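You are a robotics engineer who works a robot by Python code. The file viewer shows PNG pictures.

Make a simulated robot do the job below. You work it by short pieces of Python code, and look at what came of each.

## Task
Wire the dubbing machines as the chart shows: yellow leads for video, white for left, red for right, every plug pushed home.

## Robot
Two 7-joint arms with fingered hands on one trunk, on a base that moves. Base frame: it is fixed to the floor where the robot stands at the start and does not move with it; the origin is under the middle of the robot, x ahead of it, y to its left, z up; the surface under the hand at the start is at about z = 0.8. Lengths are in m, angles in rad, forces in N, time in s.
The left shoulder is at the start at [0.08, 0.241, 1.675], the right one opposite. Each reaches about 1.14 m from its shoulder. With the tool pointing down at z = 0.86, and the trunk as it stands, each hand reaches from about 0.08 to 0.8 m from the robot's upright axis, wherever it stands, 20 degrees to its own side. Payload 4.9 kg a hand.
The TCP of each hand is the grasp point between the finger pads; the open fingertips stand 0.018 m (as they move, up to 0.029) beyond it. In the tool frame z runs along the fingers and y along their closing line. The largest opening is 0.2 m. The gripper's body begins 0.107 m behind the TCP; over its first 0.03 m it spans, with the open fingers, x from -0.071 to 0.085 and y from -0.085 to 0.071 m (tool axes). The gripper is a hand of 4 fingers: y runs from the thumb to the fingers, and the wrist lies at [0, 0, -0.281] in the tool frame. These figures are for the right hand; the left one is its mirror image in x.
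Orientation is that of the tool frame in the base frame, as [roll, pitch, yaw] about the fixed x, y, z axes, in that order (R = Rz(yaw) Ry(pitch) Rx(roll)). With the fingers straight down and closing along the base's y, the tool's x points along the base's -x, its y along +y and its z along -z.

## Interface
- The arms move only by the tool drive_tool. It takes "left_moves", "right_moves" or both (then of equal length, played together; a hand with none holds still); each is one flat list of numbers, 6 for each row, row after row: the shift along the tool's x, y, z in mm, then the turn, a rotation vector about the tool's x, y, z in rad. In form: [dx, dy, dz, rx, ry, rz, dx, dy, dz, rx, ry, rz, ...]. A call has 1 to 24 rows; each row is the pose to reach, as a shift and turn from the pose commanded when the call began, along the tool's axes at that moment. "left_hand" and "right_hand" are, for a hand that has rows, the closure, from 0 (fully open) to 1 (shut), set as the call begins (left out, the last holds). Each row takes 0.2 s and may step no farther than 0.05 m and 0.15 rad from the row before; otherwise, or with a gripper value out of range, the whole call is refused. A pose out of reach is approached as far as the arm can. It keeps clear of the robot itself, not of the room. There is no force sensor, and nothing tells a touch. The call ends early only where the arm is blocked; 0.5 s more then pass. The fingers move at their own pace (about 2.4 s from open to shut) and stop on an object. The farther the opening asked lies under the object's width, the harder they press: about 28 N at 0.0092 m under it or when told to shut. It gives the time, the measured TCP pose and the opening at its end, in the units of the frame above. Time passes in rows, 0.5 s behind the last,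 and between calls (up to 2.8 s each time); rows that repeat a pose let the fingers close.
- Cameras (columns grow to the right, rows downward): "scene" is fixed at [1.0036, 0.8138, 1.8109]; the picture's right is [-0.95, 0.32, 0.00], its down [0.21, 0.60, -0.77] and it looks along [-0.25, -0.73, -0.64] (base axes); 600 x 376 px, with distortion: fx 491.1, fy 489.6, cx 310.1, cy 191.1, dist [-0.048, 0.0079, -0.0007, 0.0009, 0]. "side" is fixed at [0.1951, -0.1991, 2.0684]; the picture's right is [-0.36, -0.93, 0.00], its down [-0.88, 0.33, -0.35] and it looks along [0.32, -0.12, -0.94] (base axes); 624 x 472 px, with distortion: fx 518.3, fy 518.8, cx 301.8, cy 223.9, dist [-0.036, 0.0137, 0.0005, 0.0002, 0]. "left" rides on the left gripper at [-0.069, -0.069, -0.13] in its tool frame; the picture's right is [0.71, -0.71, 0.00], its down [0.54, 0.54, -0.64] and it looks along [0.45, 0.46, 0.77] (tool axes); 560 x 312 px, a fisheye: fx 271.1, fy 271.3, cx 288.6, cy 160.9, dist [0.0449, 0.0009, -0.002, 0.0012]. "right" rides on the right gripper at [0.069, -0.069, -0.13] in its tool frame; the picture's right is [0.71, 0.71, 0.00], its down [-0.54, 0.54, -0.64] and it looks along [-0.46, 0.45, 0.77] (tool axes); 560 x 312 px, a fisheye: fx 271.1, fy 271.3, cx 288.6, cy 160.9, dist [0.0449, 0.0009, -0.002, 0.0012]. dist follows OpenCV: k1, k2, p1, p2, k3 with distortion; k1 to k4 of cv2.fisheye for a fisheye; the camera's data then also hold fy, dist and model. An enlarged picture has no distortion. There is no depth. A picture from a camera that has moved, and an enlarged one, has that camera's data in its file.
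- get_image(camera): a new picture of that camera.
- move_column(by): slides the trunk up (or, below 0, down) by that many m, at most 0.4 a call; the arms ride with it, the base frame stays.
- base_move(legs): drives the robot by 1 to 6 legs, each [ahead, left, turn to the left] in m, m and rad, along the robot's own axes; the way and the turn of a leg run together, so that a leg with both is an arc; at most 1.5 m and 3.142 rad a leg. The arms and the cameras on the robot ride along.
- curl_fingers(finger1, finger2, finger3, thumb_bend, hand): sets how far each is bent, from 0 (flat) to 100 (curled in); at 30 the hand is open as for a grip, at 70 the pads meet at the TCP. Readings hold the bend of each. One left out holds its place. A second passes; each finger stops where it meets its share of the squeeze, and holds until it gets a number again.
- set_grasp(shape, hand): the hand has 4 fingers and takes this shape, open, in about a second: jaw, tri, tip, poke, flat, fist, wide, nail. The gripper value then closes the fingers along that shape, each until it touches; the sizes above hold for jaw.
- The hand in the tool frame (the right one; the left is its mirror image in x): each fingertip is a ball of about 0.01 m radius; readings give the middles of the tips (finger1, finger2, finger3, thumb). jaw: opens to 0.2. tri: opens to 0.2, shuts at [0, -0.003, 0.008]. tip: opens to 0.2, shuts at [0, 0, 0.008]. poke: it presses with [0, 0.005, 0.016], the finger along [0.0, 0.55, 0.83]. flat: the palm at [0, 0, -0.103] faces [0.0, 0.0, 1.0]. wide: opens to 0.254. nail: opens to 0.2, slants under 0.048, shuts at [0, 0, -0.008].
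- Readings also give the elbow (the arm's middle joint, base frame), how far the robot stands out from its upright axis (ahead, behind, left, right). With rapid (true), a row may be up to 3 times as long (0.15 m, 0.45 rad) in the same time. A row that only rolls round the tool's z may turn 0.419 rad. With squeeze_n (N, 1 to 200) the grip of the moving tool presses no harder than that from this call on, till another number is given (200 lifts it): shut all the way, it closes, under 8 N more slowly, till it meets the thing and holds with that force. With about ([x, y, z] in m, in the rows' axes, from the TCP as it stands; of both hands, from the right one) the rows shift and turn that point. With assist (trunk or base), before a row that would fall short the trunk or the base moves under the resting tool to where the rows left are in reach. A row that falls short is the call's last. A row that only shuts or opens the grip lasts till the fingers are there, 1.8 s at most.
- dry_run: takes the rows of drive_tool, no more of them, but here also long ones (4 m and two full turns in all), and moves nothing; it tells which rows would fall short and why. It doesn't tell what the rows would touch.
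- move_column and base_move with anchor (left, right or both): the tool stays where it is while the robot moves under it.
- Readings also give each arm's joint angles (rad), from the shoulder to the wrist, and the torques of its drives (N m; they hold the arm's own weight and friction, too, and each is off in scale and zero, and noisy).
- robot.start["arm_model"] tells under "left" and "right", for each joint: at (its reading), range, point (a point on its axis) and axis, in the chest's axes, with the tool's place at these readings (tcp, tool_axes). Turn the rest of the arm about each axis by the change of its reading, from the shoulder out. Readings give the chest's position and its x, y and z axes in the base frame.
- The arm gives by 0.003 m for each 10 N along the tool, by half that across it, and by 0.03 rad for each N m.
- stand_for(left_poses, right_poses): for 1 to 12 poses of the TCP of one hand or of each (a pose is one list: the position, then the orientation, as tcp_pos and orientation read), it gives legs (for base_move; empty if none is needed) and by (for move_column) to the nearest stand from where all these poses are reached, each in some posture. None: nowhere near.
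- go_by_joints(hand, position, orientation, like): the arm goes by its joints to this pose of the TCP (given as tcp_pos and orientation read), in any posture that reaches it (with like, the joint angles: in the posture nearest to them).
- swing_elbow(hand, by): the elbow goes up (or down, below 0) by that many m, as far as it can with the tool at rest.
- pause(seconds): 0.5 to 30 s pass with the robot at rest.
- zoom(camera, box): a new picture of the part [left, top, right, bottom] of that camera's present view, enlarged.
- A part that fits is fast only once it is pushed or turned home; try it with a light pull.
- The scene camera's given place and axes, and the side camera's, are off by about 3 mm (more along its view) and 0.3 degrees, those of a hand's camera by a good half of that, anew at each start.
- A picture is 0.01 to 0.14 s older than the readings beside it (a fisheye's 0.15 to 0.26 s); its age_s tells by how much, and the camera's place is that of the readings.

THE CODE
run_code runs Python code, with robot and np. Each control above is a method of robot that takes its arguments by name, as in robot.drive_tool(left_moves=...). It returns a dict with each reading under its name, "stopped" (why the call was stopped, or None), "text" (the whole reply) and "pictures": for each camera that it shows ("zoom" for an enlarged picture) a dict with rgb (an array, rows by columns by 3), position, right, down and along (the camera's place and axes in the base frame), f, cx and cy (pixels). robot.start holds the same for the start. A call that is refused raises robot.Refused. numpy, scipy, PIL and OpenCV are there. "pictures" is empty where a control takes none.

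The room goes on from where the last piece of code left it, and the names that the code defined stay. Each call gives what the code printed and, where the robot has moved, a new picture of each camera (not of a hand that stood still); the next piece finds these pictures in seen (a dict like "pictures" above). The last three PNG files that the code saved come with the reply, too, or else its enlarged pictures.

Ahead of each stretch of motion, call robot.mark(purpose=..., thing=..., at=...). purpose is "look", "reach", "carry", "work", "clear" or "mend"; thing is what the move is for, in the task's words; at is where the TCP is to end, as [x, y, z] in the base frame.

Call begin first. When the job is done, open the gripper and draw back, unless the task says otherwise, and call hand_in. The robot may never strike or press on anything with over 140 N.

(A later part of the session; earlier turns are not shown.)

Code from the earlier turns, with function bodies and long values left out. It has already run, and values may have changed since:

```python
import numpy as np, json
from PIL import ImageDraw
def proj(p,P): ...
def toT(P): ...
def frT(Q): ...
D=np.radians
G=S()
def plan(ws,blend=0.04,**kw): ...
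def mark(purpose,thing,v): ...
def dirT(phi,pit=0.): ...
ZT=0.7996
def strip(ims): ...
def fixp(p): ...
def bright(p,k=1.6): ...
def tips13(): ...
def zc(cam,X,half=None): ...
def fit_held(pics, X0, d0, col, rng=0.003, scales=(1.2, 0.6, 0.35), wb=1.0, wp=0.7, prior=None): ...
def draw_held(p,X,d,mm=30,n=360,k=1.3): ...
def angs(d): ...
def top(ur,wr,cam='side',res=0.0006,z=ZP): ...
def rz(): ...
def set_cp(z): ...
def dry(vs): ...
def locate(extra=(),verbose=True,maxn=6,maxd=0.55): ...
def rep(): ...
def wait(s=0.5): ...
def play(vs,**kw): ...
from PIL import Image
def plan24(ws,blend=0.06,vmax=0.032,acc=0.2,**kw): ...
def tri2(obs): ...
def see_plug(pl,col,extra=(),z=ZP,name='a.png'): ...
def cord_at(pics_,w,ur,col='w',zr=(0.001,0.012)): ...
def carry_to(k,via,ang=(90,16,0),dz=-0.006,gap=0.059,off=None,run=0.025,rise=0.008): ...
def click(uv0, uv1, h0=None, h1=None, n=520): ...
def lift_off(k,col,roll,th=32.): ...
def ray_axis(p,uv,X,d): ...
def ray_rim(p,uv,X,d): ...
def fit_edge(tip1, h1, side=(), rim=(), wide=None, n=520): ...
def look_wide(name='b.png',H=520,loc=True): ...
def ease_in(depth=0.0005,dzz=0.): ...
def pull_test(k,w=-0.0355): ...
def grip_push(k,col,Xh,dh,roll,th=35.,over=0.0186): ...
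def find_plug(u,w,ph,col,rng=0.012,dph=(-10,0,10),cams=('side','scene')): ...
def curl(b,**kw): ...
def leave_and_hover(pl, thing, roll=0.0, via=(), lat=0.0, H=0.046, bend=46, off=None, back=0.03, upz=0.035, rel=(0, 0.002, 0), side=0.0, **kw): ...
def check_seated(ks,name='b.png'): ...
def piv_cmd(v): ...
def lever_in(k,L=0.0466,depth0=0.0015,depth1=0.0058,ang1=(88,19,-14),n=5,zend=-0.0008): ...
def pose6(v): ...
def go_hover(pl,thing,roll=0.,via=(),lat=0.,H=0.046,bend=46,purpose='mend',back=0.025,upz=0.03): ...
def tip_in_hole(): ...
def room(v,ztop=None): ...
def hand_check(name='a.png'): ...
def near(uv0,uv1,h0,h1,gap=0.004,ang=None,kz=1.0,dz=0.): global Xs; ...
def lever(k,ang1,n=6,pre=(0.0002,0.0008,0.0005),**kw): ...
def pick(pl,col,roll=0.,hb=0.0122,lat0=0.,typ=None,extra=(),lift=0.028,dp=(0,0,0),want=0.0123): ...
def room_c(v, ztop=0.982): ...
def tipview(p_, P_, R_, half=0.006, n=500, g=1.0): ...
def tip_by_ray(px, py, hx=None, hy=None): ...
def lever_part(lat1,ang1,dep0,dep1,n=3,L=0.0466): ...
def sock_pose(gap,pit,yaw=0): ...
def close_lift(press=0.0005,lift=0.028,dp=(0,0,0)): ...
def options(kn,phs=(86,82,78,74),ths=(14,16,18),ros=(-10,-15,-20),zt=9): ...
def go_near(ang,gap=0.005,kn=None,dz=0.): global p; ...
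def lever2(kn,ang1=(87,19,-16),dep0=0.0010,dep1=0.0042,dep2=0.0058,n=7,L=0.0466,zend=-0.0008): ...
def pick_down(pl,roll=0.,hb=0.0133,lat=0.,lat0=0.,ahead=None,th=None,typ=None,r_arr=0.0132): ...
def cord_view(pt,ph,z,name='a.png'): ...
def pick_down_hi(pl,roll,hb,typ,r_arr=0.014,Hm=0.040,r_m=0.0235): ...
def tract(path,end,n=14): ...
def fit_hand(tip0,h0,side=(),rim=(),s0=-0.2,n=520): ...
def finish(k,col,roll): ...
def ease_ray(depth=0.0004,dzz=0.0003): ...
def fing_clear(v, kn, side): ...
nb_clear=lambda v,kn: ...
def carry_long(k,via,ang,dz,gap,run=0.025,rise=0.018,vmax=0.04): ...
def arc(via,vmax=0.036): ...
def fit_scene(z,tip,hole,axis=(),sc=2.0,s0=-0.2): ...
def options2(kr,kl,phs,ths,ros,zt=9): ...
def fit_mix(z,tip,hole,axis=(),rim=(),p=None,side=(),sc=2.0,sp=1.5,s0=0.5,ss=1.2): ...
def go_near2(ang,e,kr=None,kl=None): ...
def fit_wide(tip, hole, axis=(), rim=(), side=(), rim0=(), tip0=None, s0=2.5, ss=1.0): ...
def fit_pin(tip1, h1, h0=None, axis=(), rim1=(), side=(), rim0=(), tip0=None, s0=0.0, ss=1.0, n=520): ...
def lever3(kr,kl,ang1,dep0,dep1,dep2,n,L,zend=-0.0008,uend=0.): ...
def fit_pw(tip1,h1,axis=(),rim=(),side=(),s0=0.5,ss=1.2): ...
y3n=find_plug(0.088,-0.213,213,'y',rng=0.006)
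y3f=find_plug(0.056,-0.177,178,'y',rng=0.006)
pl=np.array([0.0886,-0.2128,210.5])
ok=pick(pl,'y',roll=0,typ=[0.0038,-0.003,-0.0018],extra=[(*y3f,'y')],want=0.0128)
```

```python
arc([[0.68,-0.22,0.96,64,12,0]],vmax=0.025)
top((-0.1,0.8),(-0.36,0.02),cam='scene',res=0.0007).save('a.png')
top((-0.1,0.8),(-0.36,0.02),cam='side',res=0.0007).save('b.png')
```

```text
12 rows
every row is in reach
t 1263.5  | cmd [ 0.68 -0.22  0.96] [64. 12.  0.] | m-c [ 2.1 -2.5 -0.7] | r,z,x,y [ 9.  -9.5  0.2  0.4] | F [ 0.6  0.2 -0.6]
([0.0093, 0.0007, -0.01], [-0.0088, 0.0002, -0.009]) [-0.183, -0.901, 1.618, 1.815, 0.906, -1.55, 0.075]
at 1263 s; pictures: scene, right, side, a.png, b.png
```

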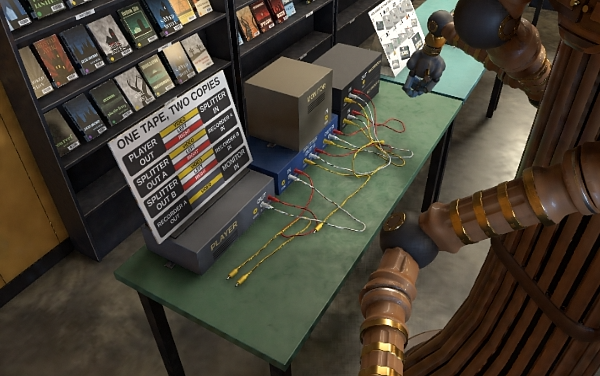

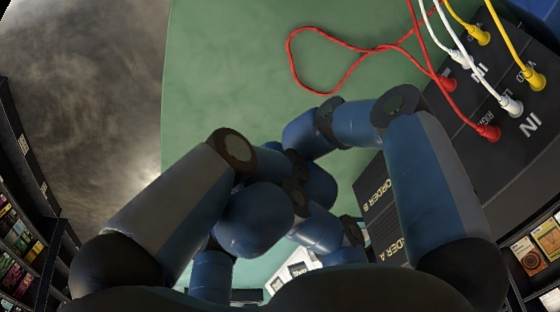

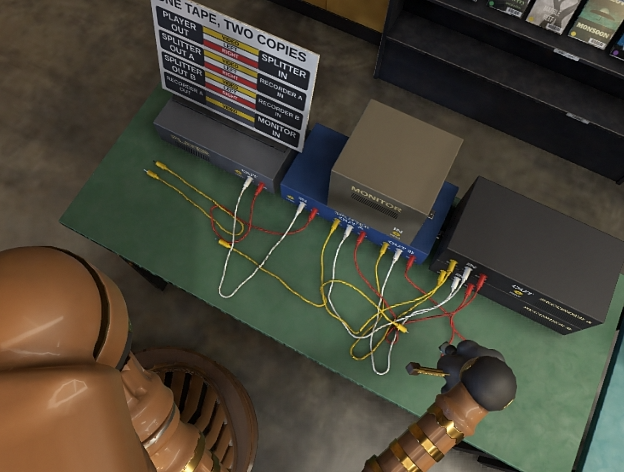

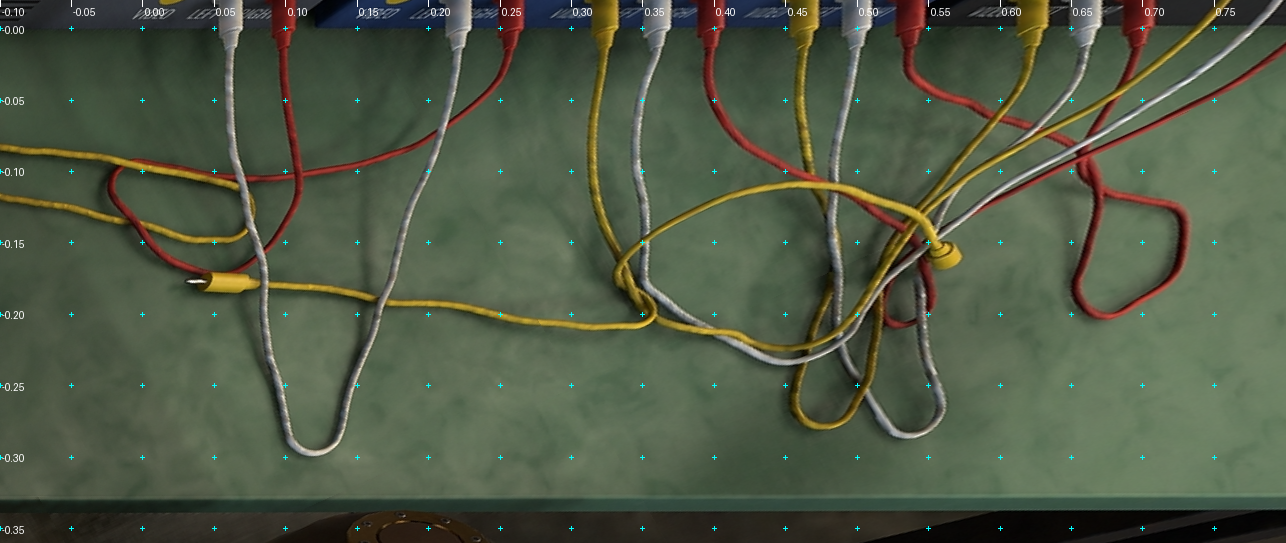

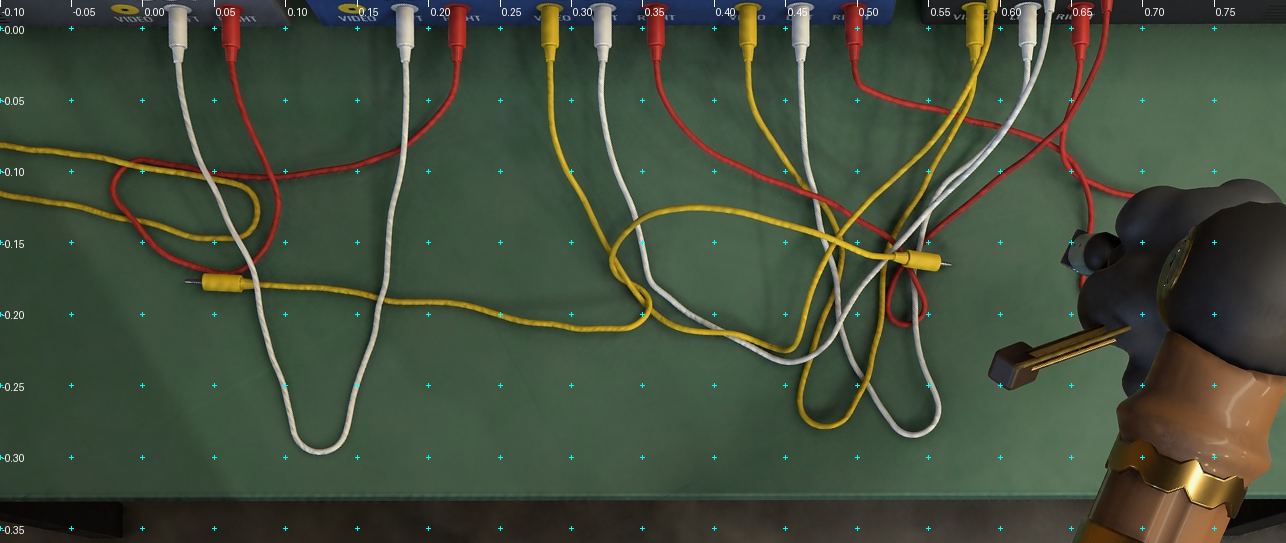

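```python
X=frT([0.53,-0.16,0.815])
a=zc('side',X,(45,34)); b=zc('scene',X,(30,18.8))
Image.fromarray(bright(a,1.5)['rgb']).resize((1100,832),Image.LANCZOS).save('a.png'); Image.fromarray(bright(b,1.4)['rgb']).resize((1200,752),Image.LANCZOS).save('b.png')
X=frT([0.345,-0.175,0.81])
a=zc('side',X,(30,22.7)); b=zc('scene',X,(24,15))
strip([Image.fromarray(bright(q,1.5)['rgb']).resize((int(q['rgb'].shape[1]*520/q['rgb'].shape[0]),520),Image.LANCZOS) for q in (a,b)]).save('c.png')
am=robot.start['arm_model']['right']; print([ (j['range']) for j in (am['joints'] if 'joints' in am else [])] or am.keys())
```

```text
dict_keys(['at', 'range', 'point', 'axis', 'slides', 'tcp', 'tool_axes'])
at 1263 s; pictures: a.png, b.png, c.png
```

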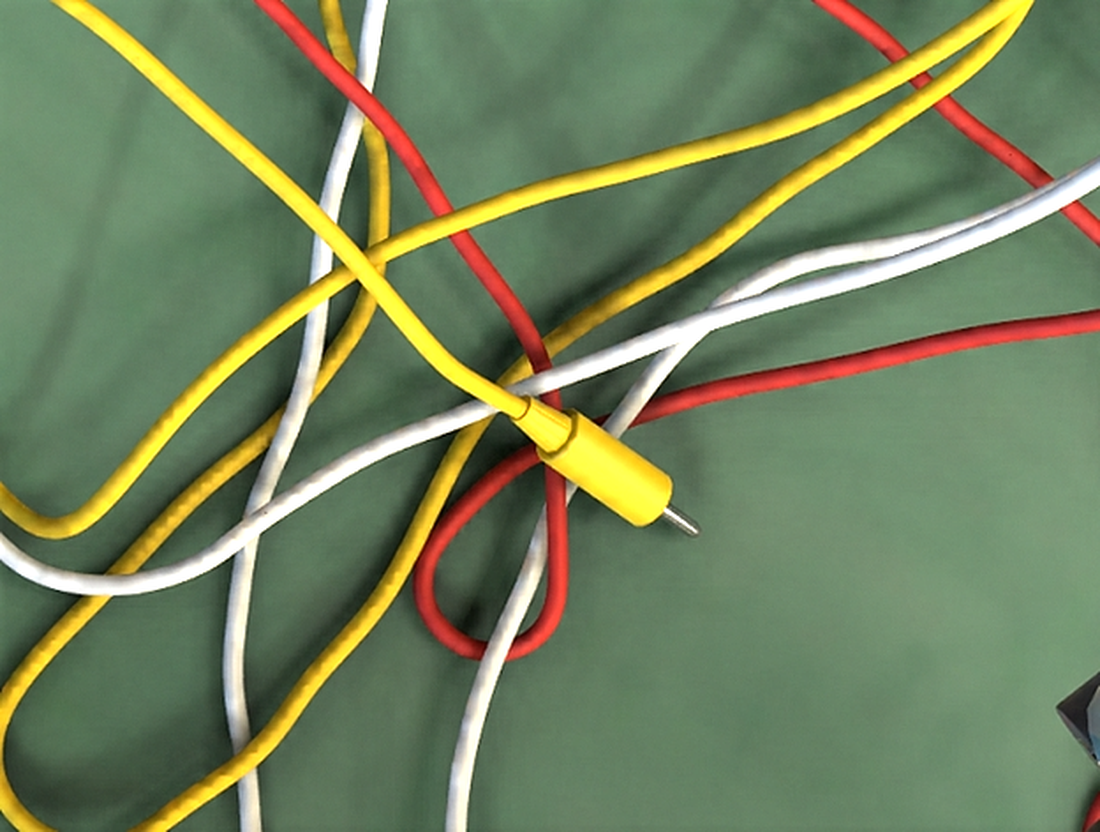

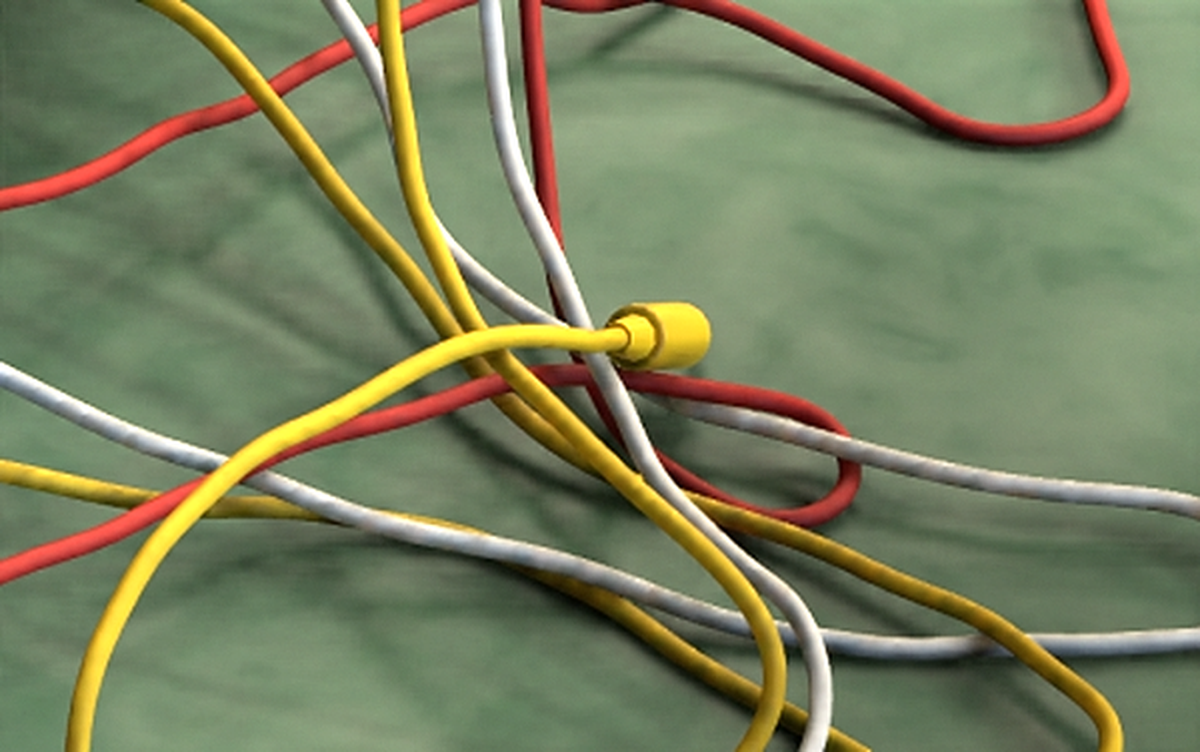

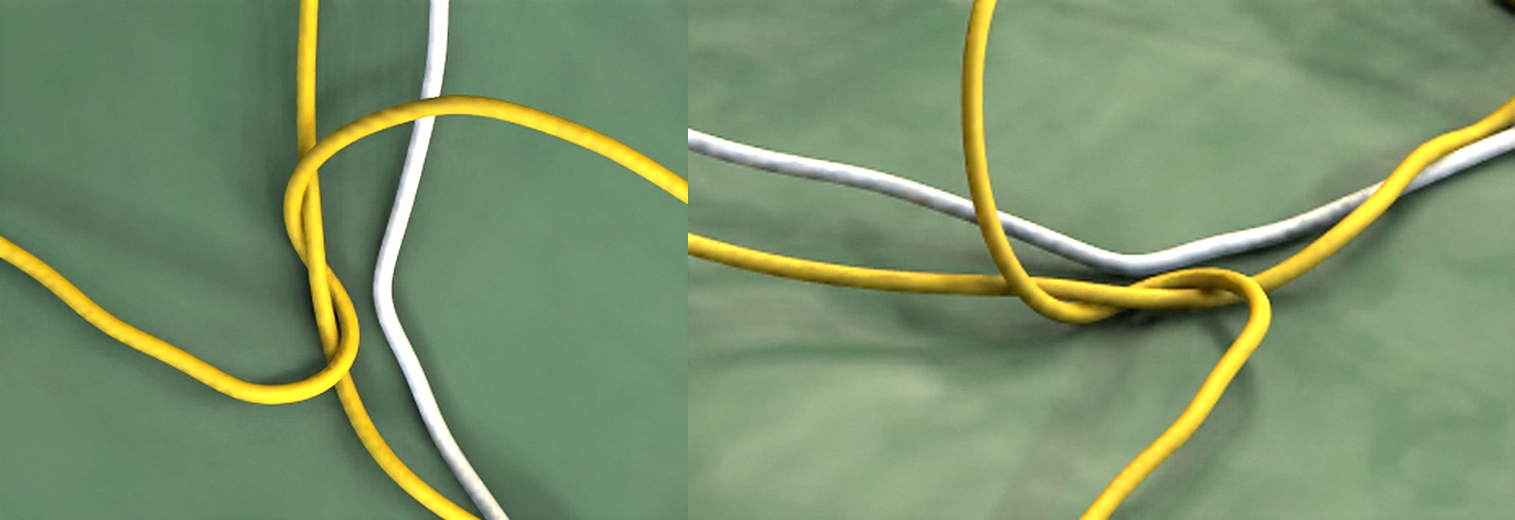

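```python
print(am['range']); print(G.r['right_joint angles'])
X=frT([0.53,-0.16,0.815]); a=zc('side',X,(45,34)); b=zc('scene',X,(30,18.8))
sa=lambda p:np.array(p)*a['rgb'].shape[1]/1100-.5; sb=lambda p:np.array(p)*b['rgb'].shape[1]/1200-.5
for n_,p1,p2 in (('relief end',(522,407),(618,340)),('rear',(557,435),(640,336)),('front',(653,503),(685,335))):
    Xp,rs=tri2([(a,sa(p1)),(b,sb(p2))]); print(n_,np.round(toT(Xp),4),np.round(rs,1))
Image.new('RGB',(8,8)).save('a.png')
```

```text
[[-1.8675, 1.8675], [-1.15192, 2.16421], [-2.56563, 2.56563], [0.03491, 2.56563], [-2.86234, 2.86234], [-2.00713, 2.00713], [-3.00197, 3.00197]]
[-0.183, -0.901, 1.618, 1.815, 0.906, -1.55, 0.075]
relief end [ 0.5236 -0.1646  0.8288] [-0.1  0.3 -0.4 -0.1]
rear [ 0.5322 -0.1654  0.8248] [-0.1  0.3 -0.3 -0.1]
front [ 0.5556 -0.1655  0.8112] [-0.   0.1 -0.2 -0.1]
at 1263 s; pictures: a.png
```

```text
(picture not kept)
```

```python
X0=frT([0.5437,-0.1655,0.818]); d0=dirT(0,-30)
ps=[zc('side',X0,(22,16.6)),zc('scene',X0,(16,10))]
Xh,dh,q=fit_held(ps,X0,d0,'y',rng=0.0015); print(np.round(toT(Xh),4),angs(dh),q)
strip([draw_held(p_,Xh,dh,mm=60,n=450,k=1.3) for p_ in ps]).save('a.png')
def trace(pa,pb,p1,p2,n=12):
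    # 3D points of a cord from two polylines
    from scipy.interpolate import interp1d
    rs=lambda P,m:(lambda P,s:interp1d(s,P,axis=0)(np.linspace(0,s[-1],m)))(np.array(P,float),np.r_[0,np.cumsum(np.linalg.norm(np.diff(np.array(P,float),axis=0),axis=1))])
    A=rs(pa,n); B=rs(pb,300); out=[]
    def ray(p,uv): 
        r=p['along']+np.array(p['right'])*(uv[0]-p['cx'])/p['f']+np.array(p['down'])*(uv[1]-p['cy'])/p['f']; return np.array(p['position']),r/np.linalg.norm(r)
    for uv in A:
        o,r=ray(p1,uv); best=None
        zs=np.linspace(ZT,0.93,261); Xs=o+((zs-o[2])/r[2])[:,None]*r; Q=proj(p2,Xs)
        dm=np.linalg.norm(Q[:,None]-B[None],axis=2).min(1); i=dm.argmin(); out.append(np.r_[toT(Xs[i]),dm[i]])
    return np.array(out)
wh=trace([sa(p) for p in [(245,530),(350,462),(470,412),(560,378),(700,320),(850,280),(1000,222)]],[sb(p) for p in [(790,600),(720,545),(650,470),(590,345),(555,260),(505,140),(490,20)]],a,b); print('white',np.round(wh,4))
rd=trace([sa(p) for p in [(440,210),(520,320),(552,400),(557,500),(555,600),(510,652)]],[sb(p) for p in [(330,435),(450,398),(560,375),(650,385),(780,405),(845,450)]],a,b,8); print('red',np.round(rd,4))
y3=trace([sa(p) for p in [(70,5),(200,105),(330,230),(440,362),(520,407)]],[sb(p) for p in [(78,745),(110,615),(200,490),(330,412),(460,347),(540,335),(618,340)]],a,b,8); print('y3',np.round(y3,4))
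```

```text
[ 0.5436 -0.1649  0.8175] [358.4 -28.9] [(np.float32(0.77), np.float32(0.16)), (np.float32(0.61), np.float32(0.13))]
white [[ 0.4863 -0.2088  0.8167  0.2819]
 [ 0.4939 -0.1959  0.8167  0.4672]
 [ 0.502  -0.1837  0.8177  0.5207]
 [ 0.5114 -0.173   0.8207  0.4244]
 [ 0.5209 -0.1627  0.8252  0.404 ]
 [ 0.5304 -0.1526  0.8297  0.3489]
 [ 0.5396 -0.1426  0.8352  0.5166]
 [ 0.549  -0.1328  0.8402  0.223 ]
 [ 0.5593 -0.1243  0.8457  0.4592]
 [ 0.5689 -0.1168  0.8553  1.1123]
 [ 0.5794 -0.104   0.8493 24.0594]
 [ 0.5901 -0.0911  0.8432 47.0178]]
red [[ 0.4937 -0.134   0.8192  0.4945]
 [ 0.5058 -0.1402  0.8182  0.5342]
 [ 0.5178 -0.1463  0.8156  0.0261]
 [ 0.5277 -0.1556  0.8151  0.4737]
 [ 0.5347 -0.1669  0.8131  0.3426]
 [ 0.5408 -0.1788  0.8111  0.3792]
 [ 0.5464 -0.1908  0.8081  0.3528]
 [ 0.543  -0.2041  0.8066  3.3778]]
y3 [[ 0.4109 -0.1415  0.8608  0.3637]
 [ 0.4273 -0.1442  0.8588  0.2657]
 [ 0.4436 -0.1471  0.8568  0.4364]
 [ 0.4594 -0.1517  0.8553  0.2281]
 [ 0.4752 -0.1563  0.8533  0.5489]
 [ 0.4904 -0.1619  0.8482  0.4145]
 [ 0.5059 -0.1664  0.8402  0.5834]
 [ 0.5232 -0.1644  0.8287  0.5576]]
at 1263 s; pictures: a.png
```

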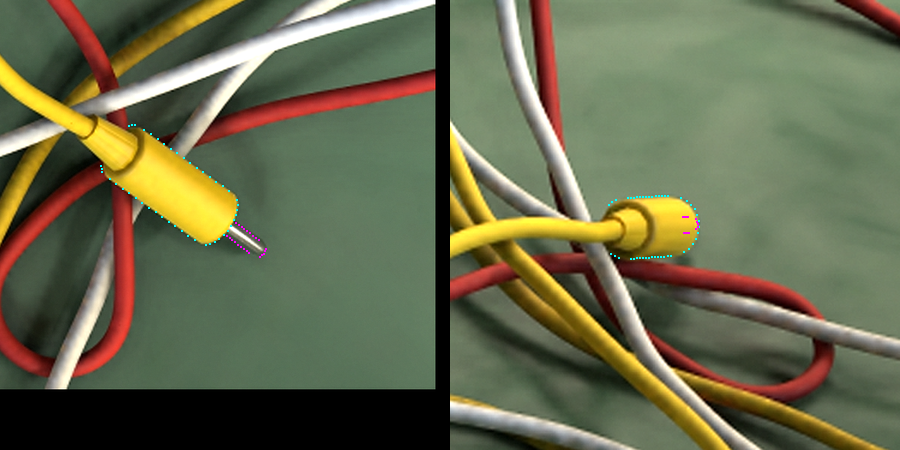

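```python
set_cp(0.009)
Q=np.array([0.4400,-0.1464,0.8572]); off=np.array([0.004,-0.002,-0.001,0,0,0])
h=np.r_[Q+[0,0,0.035],-10,0,0]-off
vs=plan24([np.array([0.57,-0.20,0.945,25,5,0.]),h],blend=0.08,vmax=0.04,acc=0.3); print(len(vs),room(h,9))
if dry(vs):
    mark('mend','cord of the dropped yellow lead',h); play(vs[:1],squeeze_n=200); curl(62); play(vs[1:]); print(tips13(),G.r['right_joint angles'])
    locate()
    X=frT(Q); p=fixp(zc('right',X,(45,45))); z=zc('scene',X,(24,15))
    ims=[]
    for q_ in (p,z):
        I=Image.fromarray(bright(q_,1.5)['rgb']); dr=ImageDraw.Draw(I)
        for a_,b_ in proj(q_,frT(y3[:,:3])): dr.rectangle([a_-2,b_-2,a_+2,b_+2],fill='magenta')
        ims.append(I.resize((int(I.size[0]*520/I.size[1]),520)))
    strip(ims).save('a.png')
top((0.4,1.1),(-0.4,0.02),cam='side',res=0.0007).save('b.png')
```

```text
14 [ 74.4 113.5]
every row is in reach
t 1264.2  | cmd [ 0.6776 -0.2178  0.951 ] [62.9 11.8  0. ] | m-c [ 3.1 -1.2 -0.2] | r,z,x,y [ 9.  -9.5  0.2  0.4] | F [ 0.2 -0.  -1.1]
curl 62 t 1265.5  | cmd [ 0.6776 -0.2178  0.951 ] [62.9 11.8  0. ] | m-c [ 3.3 -1.2 -0.2] | r,z,x,y [29.8  8.2 -0.6 -0.5] | F [ 0.3  0.  -0.9]
t 1268.6  | cmd [ 0.436  -0.1444  0.8932] [-10.   0.   0.] | m-c [ 3.8 -1.5  0. ] | r,z,x,y [30.  8.  0.  0.] | F [-0.   0.   0.1]
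([0.03, 0.0005, 0.0077], [-0.03, -0.0004, 0.0084]) [-0.391, -0.752, 1.396, 2.016, 0.752, -1.777, 1.843]
locate [] true-meas [0. 0. 0.] true-cmd [ 3.8 -1.5  0. ] [0.07 0.38 0.  ] res mm None
at 1269 s; pictures: scene, right, side, a.png, b.png
```

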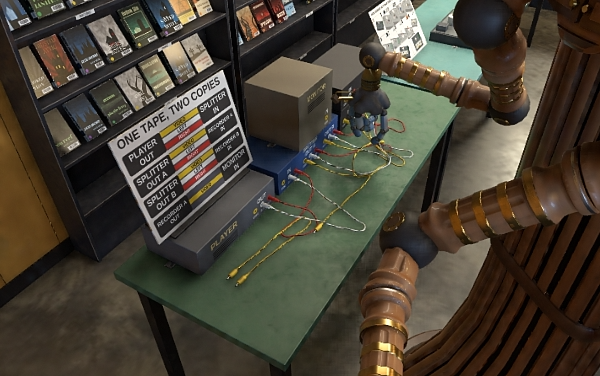

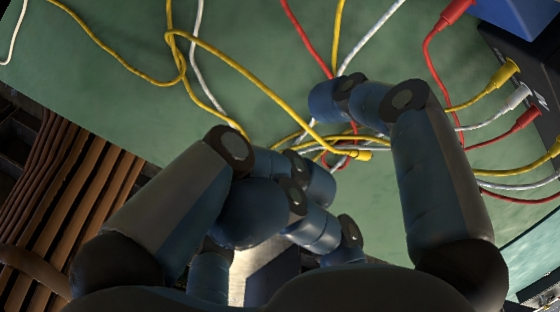

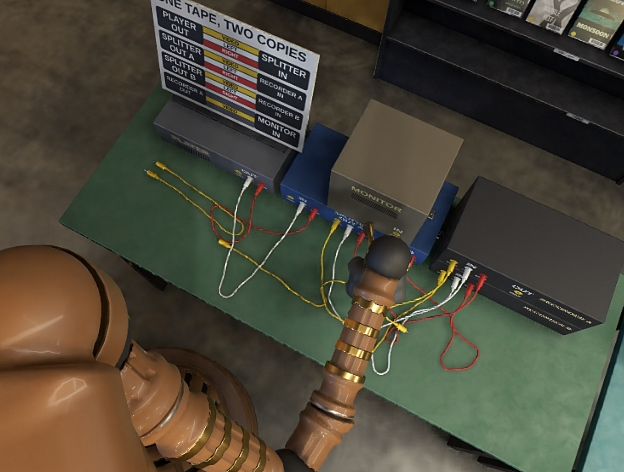

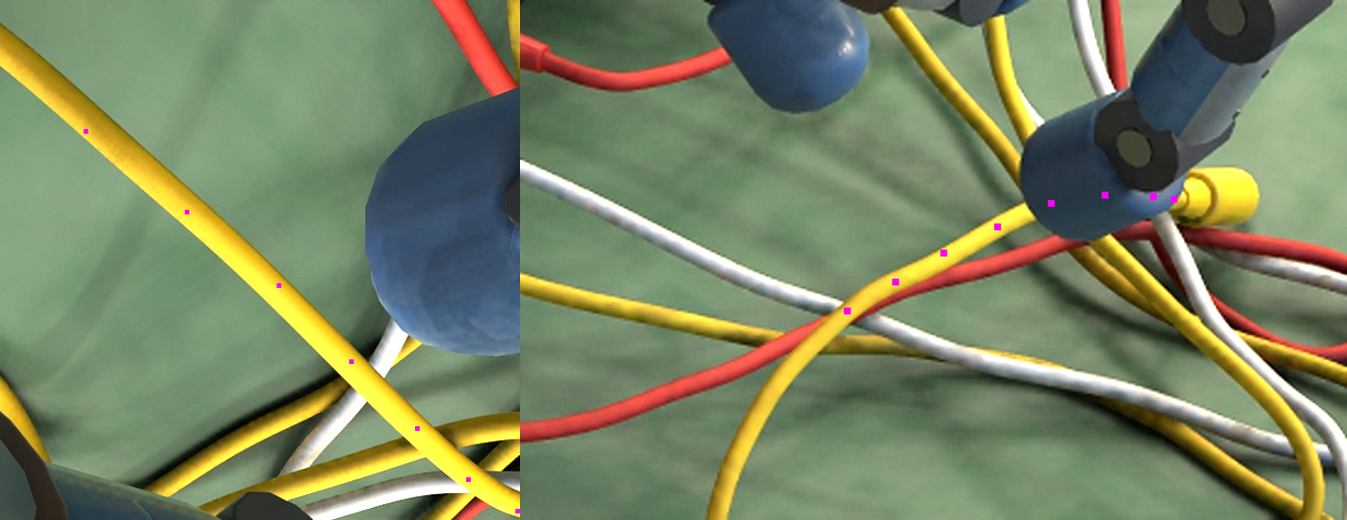

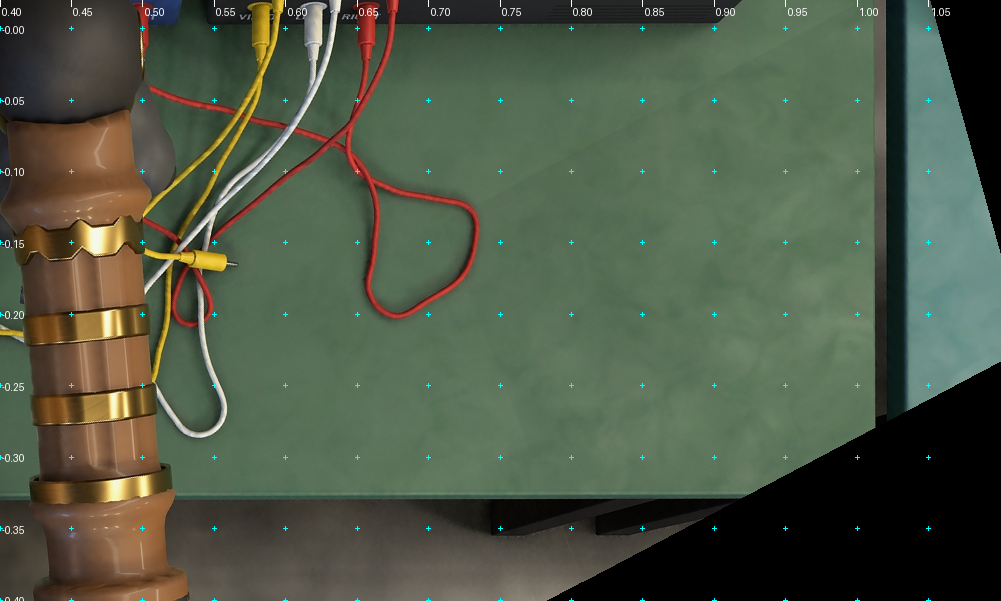

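```python
off=G.t-G.c; off[3:]=0
g=np.r_[Q+[0,0,-0.0015],-10,0,0]-off-np.array([0,0,0.001,0,0,0])*0
mark('mend','cord of the dropped yellow lead',g); play(plan([g],vmax=0.014),squeeze_n=10); curl(76); print(tips13())
u=g.copy(); u[:3]+=[0.012,-0.022,0.06]
mark('mend','dropped yellow lead, drawn out by its cord',u); play(plan([u],vmax=0.02)); print(tips13())
X=frT(u[:3]+[0.02,0,-0.02]); z=zc('scene',X,(45,28)); Image.fromarray(bright(z,1.4)['rgb']).resize((1000,626),Image.LANCZOS).save('a.png')
```

```text
t 1270.5  | cmd [ 0.4362 -0.1449  0.8557] [-10.   0.   0.] | m-c [ 4.9 -0.6 -0.6] | r,z,x,y [30.  8.  0.  0.] | F [ 0.4 -0.1  0.2]
curl 76 t 1271.8  | cmd [ 0.4362 -0.1449  0.8557] [-10.   0.   0.] | m-c [ 5.  -0.7 -0.4] | r,z,x,y [19.8  7.4  0.3 -0. ] | F [ 0.1 -0.  -0.4]
([0.0202, 0.0, 0.0074], [-0.0195, -0.0001, 0.0073])
t 1273.7  | cmd [ 0.4482 -0.1669  0.9157] [-10.   0.   0.] | m-c [ 2.4 -2.9 -0.2] | r,z,x,y [ 7.9  4.  -0.1  0.2] | F [ 0.1 -0.2 -1.6]
([0.0078, 0.0006, 0.0046], [-0.0081, -0.0002, 0.0034])
at 1274 s; pictures: scene, right, side, a.png
```

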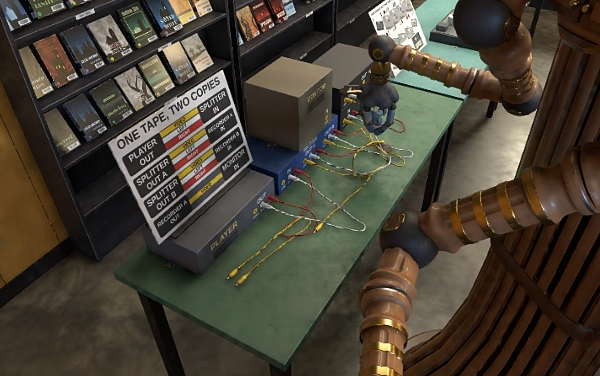

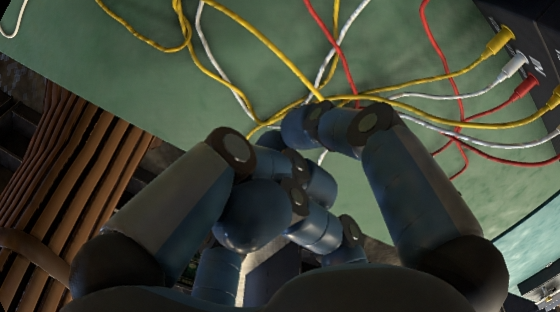

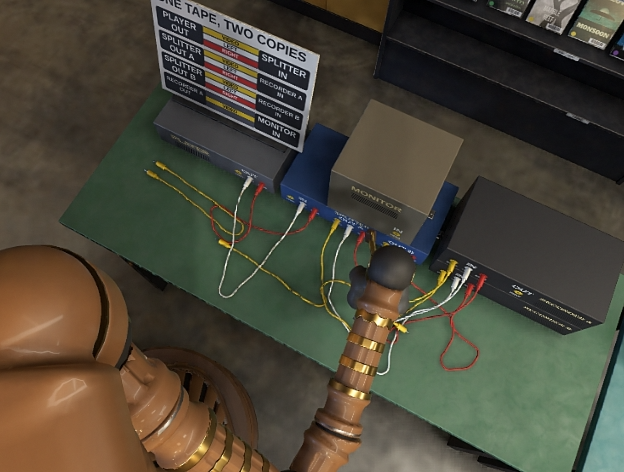

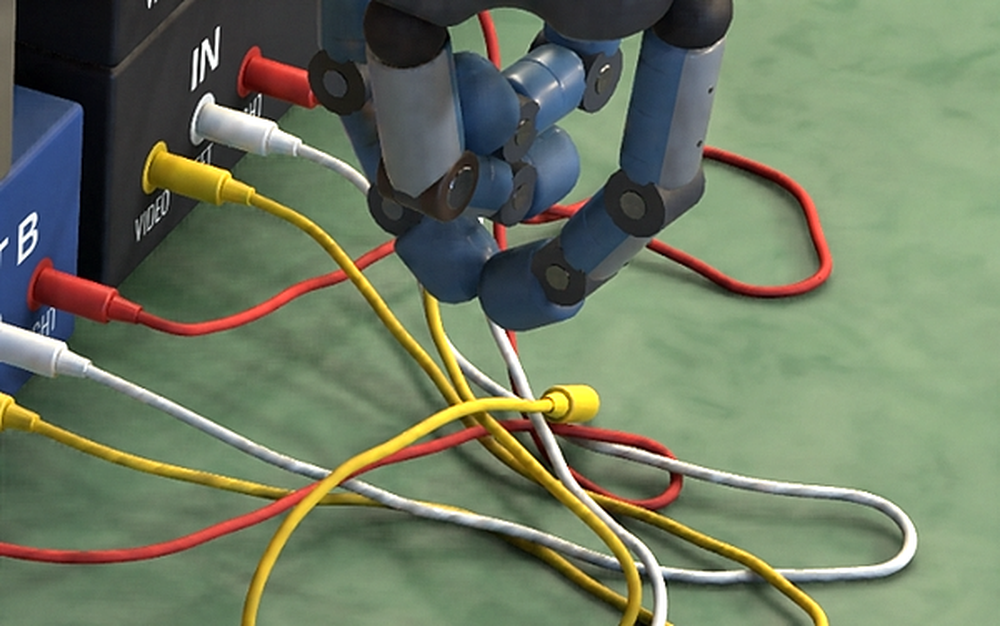

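```python
mark('mend','cord of the dropped yellow lead',g)
h2=g.copy(); h2[2]+=0.02; h2[0]-=0.001
play([G.c+(h2-G.c)*0.15],squeeze_n=200); curl(66)
if rz()[0]<0.018: wait(0.5)
g2=g.copy(); g2[0]-=0.001; g2[1]-=0.0004
play(plan([h2,g2],blend=0.01,vmax=0.016)); curl(71); print(tips13())
if rz()[0]>0.0125: wait(0.6)
print(tips13())
X=frT(Q); z=zc('scene',X,(20,12.5)); p=fixp(zc('right',X,(45,45)))
strip([Image.fromarray(bright(q_,1.5)['rgb']).resize((int(q_['rgb'].shape[1]*520/q_['rgb'].shape[0]),520),Image.LANCZOS) for q_ in (p,z)]).save('a.png')
```

```text
t 1274.4  | cmd [ 0.4463 -0.1636  0.9097] [-10.   0.   0.] | m-c [ 3.1 -0.  -0.6] | r,z,x,y [6.9 3.9 0.1 0.1] | F [-0.1  0.  -0.2]
curl 66 t 1275.7  | cmd [ 0.4463 -0.1636  0.9097] [-10.   0.   0.] | m-c [ 3.1 -0.3 -0.4] | r,z,x,y [20.2  8.6 -0.1  0. ] | F [ 0.2  0.  -0.7]
t 1277.8  | cmd [ 0.4352 -0.1453  0.8557] [-10.   0.   0.] | m-c [ 2.4 -1.3 -1.1] | r,z,x,y [20.2  8.6 -0.1  0. ] | F [ 0.2 -0.1  0.8]
curl 71 t 1279.1  | cmd [ 0.4352 -0.1453  0.8557] [-10.   0.   0.] | m-c [ 2.4 -1.3 -1. ] | r,z,x,y [11.3  8.2 -1.2 -0.3] | F [ 0.3 -0.2 -0. ]
([0.0101, -0.0003, 0.0078], [-0.0125, -0.0003, 0.0085])
([0.0101, -0.0003, 0.0078], [-0.0125, -0.0003, 0.0085])
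at 1279 s; pictures: scene, right, side, a.png
```

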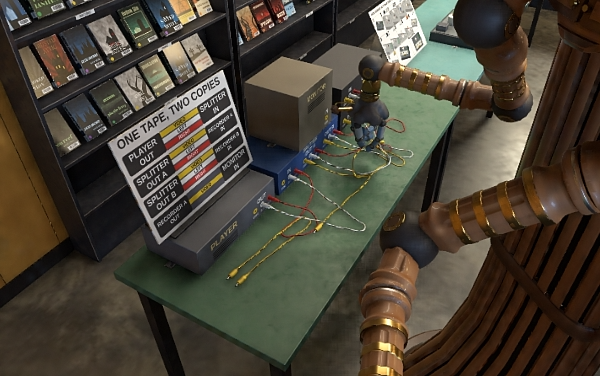

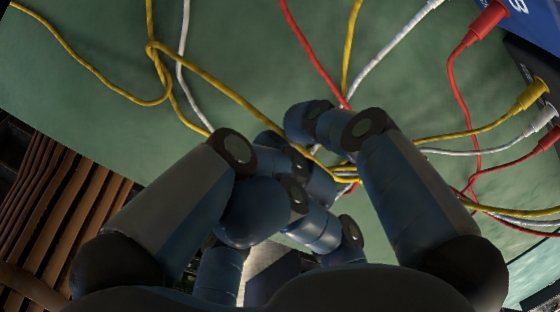

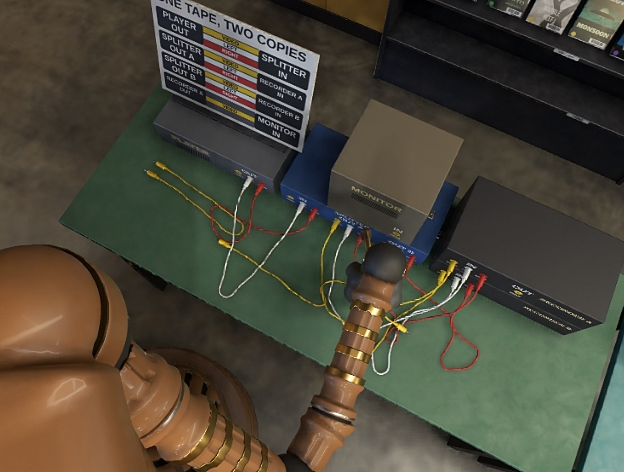

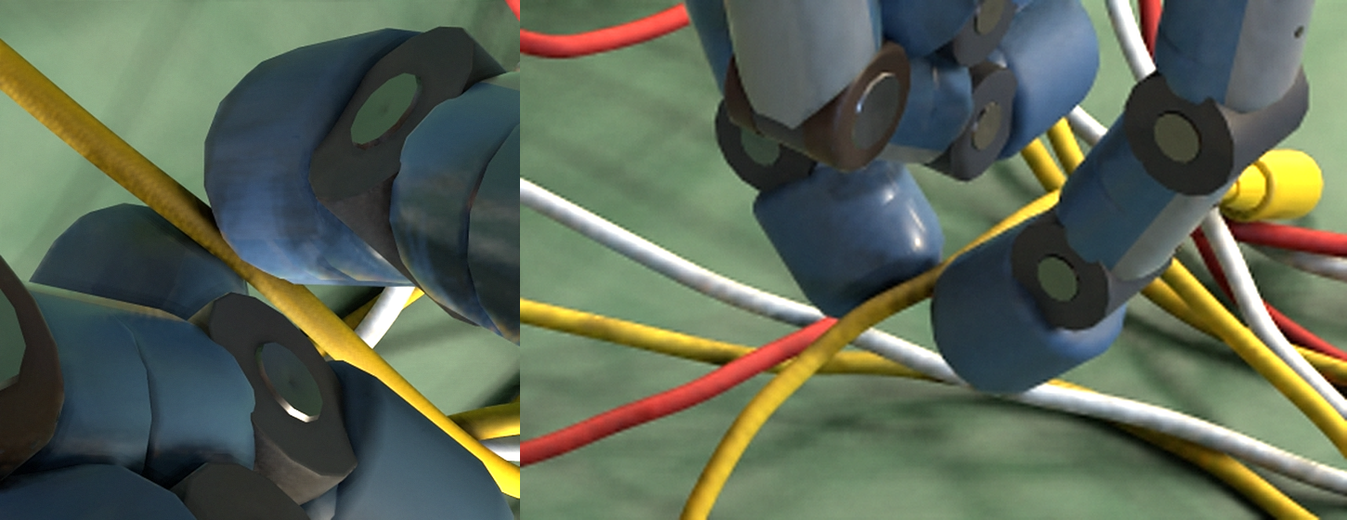

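```python
curl(73.5); print(tips13())
G.thing='yellow lead for recorder A out to monitor'
vs=plan24([np.array([0.452,-0.165,0.925,-12,0,0]),np.array([0.585,-0.215,0.94,-14,0,0])],blend=0.05,vmax=0.02)
if dry(vs): mark('mend',G.thing+', drawn out by its cord',vs[-1]); play(vs); print(tips13())
top((-0.1,0.8),(-0.36,0.02),cam='scene',res=0.0007).save('a.png')
top((-0.1,0.8),(-0.36,0.02),cam='side',res=0.0007).save('b.png')
```

```text
curl 73.5 t 1280.4  | cmd [ 0.4352 -0.1453  0.8557] [-10.   0.   0.] | m-c [ 2.4 -1.3 -1. ] | r,z,x,y [10.   7.8 -0.6  0.3] | F [ 0.2 -0.  -0.4]
([0.0095, 0.0006, 0.0075], [-0.0106, 0.0, 0.0082])
every row is in reach
t 1283.9  | cmd [ 0.585 -0.215  0.94 ] [-14.   0.   0.] | m-c [ 3.  -1.9 -1.1] | r,z,x,y [10.1  7.5 -0.7 -0.1] | F [ 0.6 -0.3 -0.3]
([0.0095, 0.0006, 0.0075], [-0.0108, -0.0007, 0.0075])
at 1285 s; pictures: scene, right, side, a.png, b.png
```

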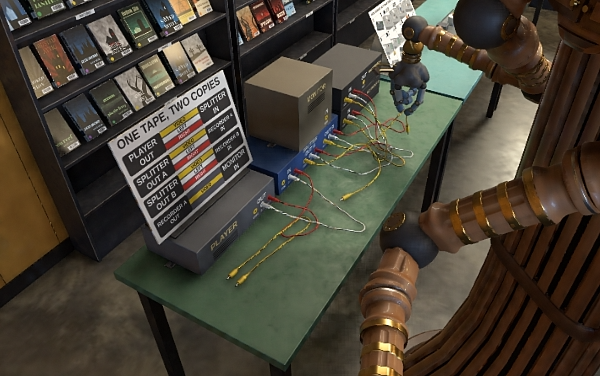

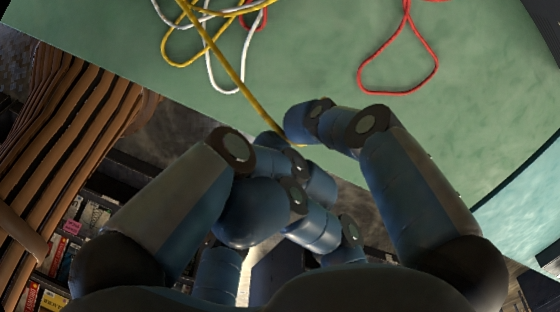

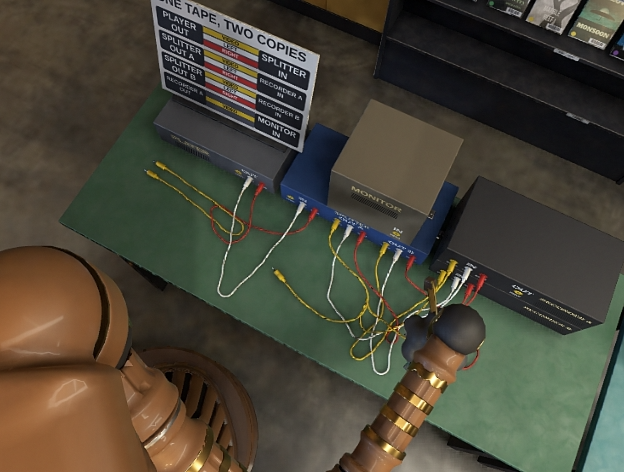

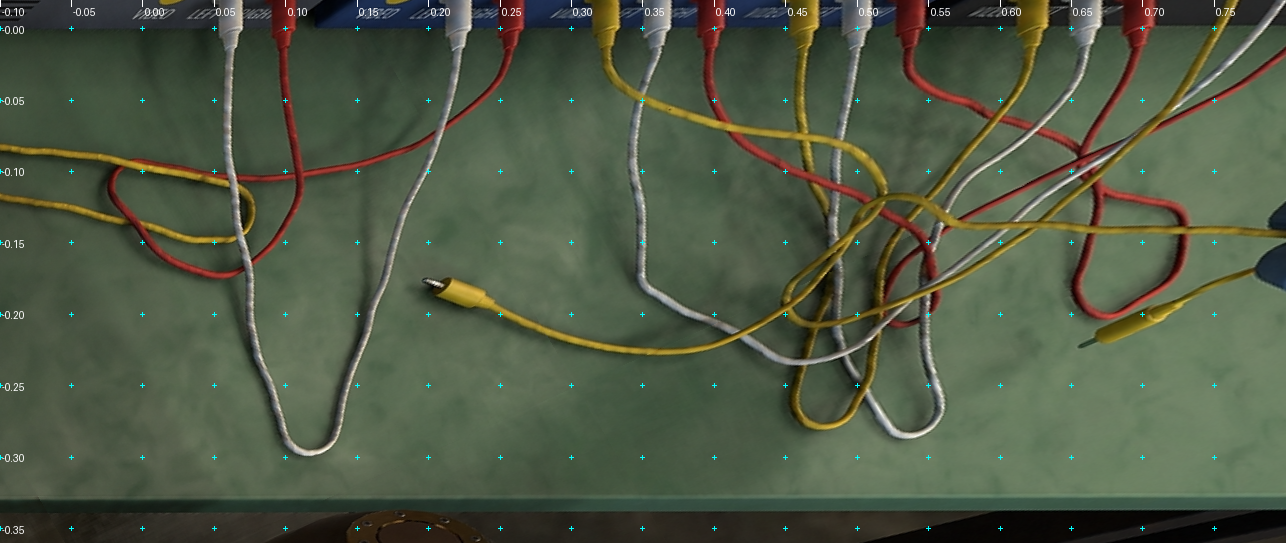

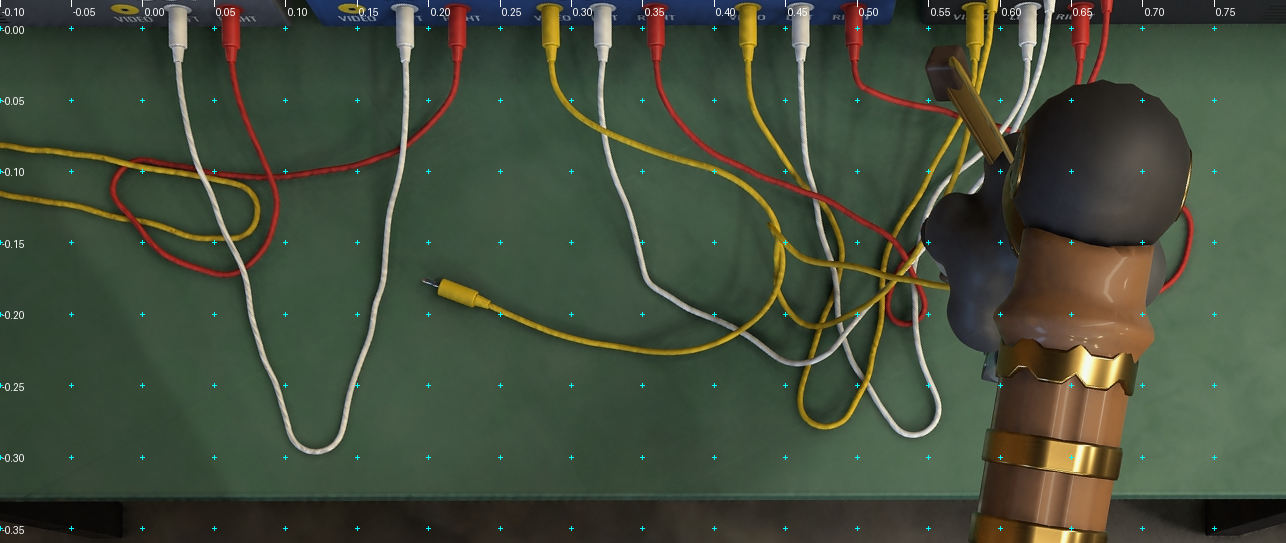

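```python
X=frT([0.61,-0.225,0.885]); z=zc('scene',X,(36,22.6)); Image.fromarray(bright(z,1.4)['rgb']).resize((1200,752),Image.LANCZOS).save('a.png')
pr=robot.get_image(camera='right')['pictures']['right']; Image.fromarray(bright(pr,1.5)['rgb']).resize((1120,624),Image.LANCZOS).save('b.png')
pls=robot.get_image(camera='left')['pictures']['left']; Image.fromarray(pls['rgb']).resize((1120,624),Image.LANCZOS).save('c.png')
for dz in (0,0.03,0.06,0.09,0.12):
    print(dz,[np.round(proj(z,frT(G.t[:3]+np.array([np.cos(D(-14))*a_,np.sin(D(-14))*a_,-dz])))[0]*1200/z['rgb'].shape[1]) for a_ in (0,0.03,0.06)])
```

```text
0 [array([-73., 627.]), array([ 19., 568.]), array([110., 511.])]
0.03 [array([-84., 749.]), array([  8., 690.]), array([ 97., 632.])]
0.06 [array([-94., 868.]), array([ -4., 809.]), array([ 85., 751.])]
0.09 [array([-104.,  985.]), array([-15., 925.]), array([ 73., 866.])]
0.12 [array([-114., 1099.]), array([ -26., 1039.]), array([ 61., 980.])]
at 1285 s; pictures: a.png, b.png, c.png
```

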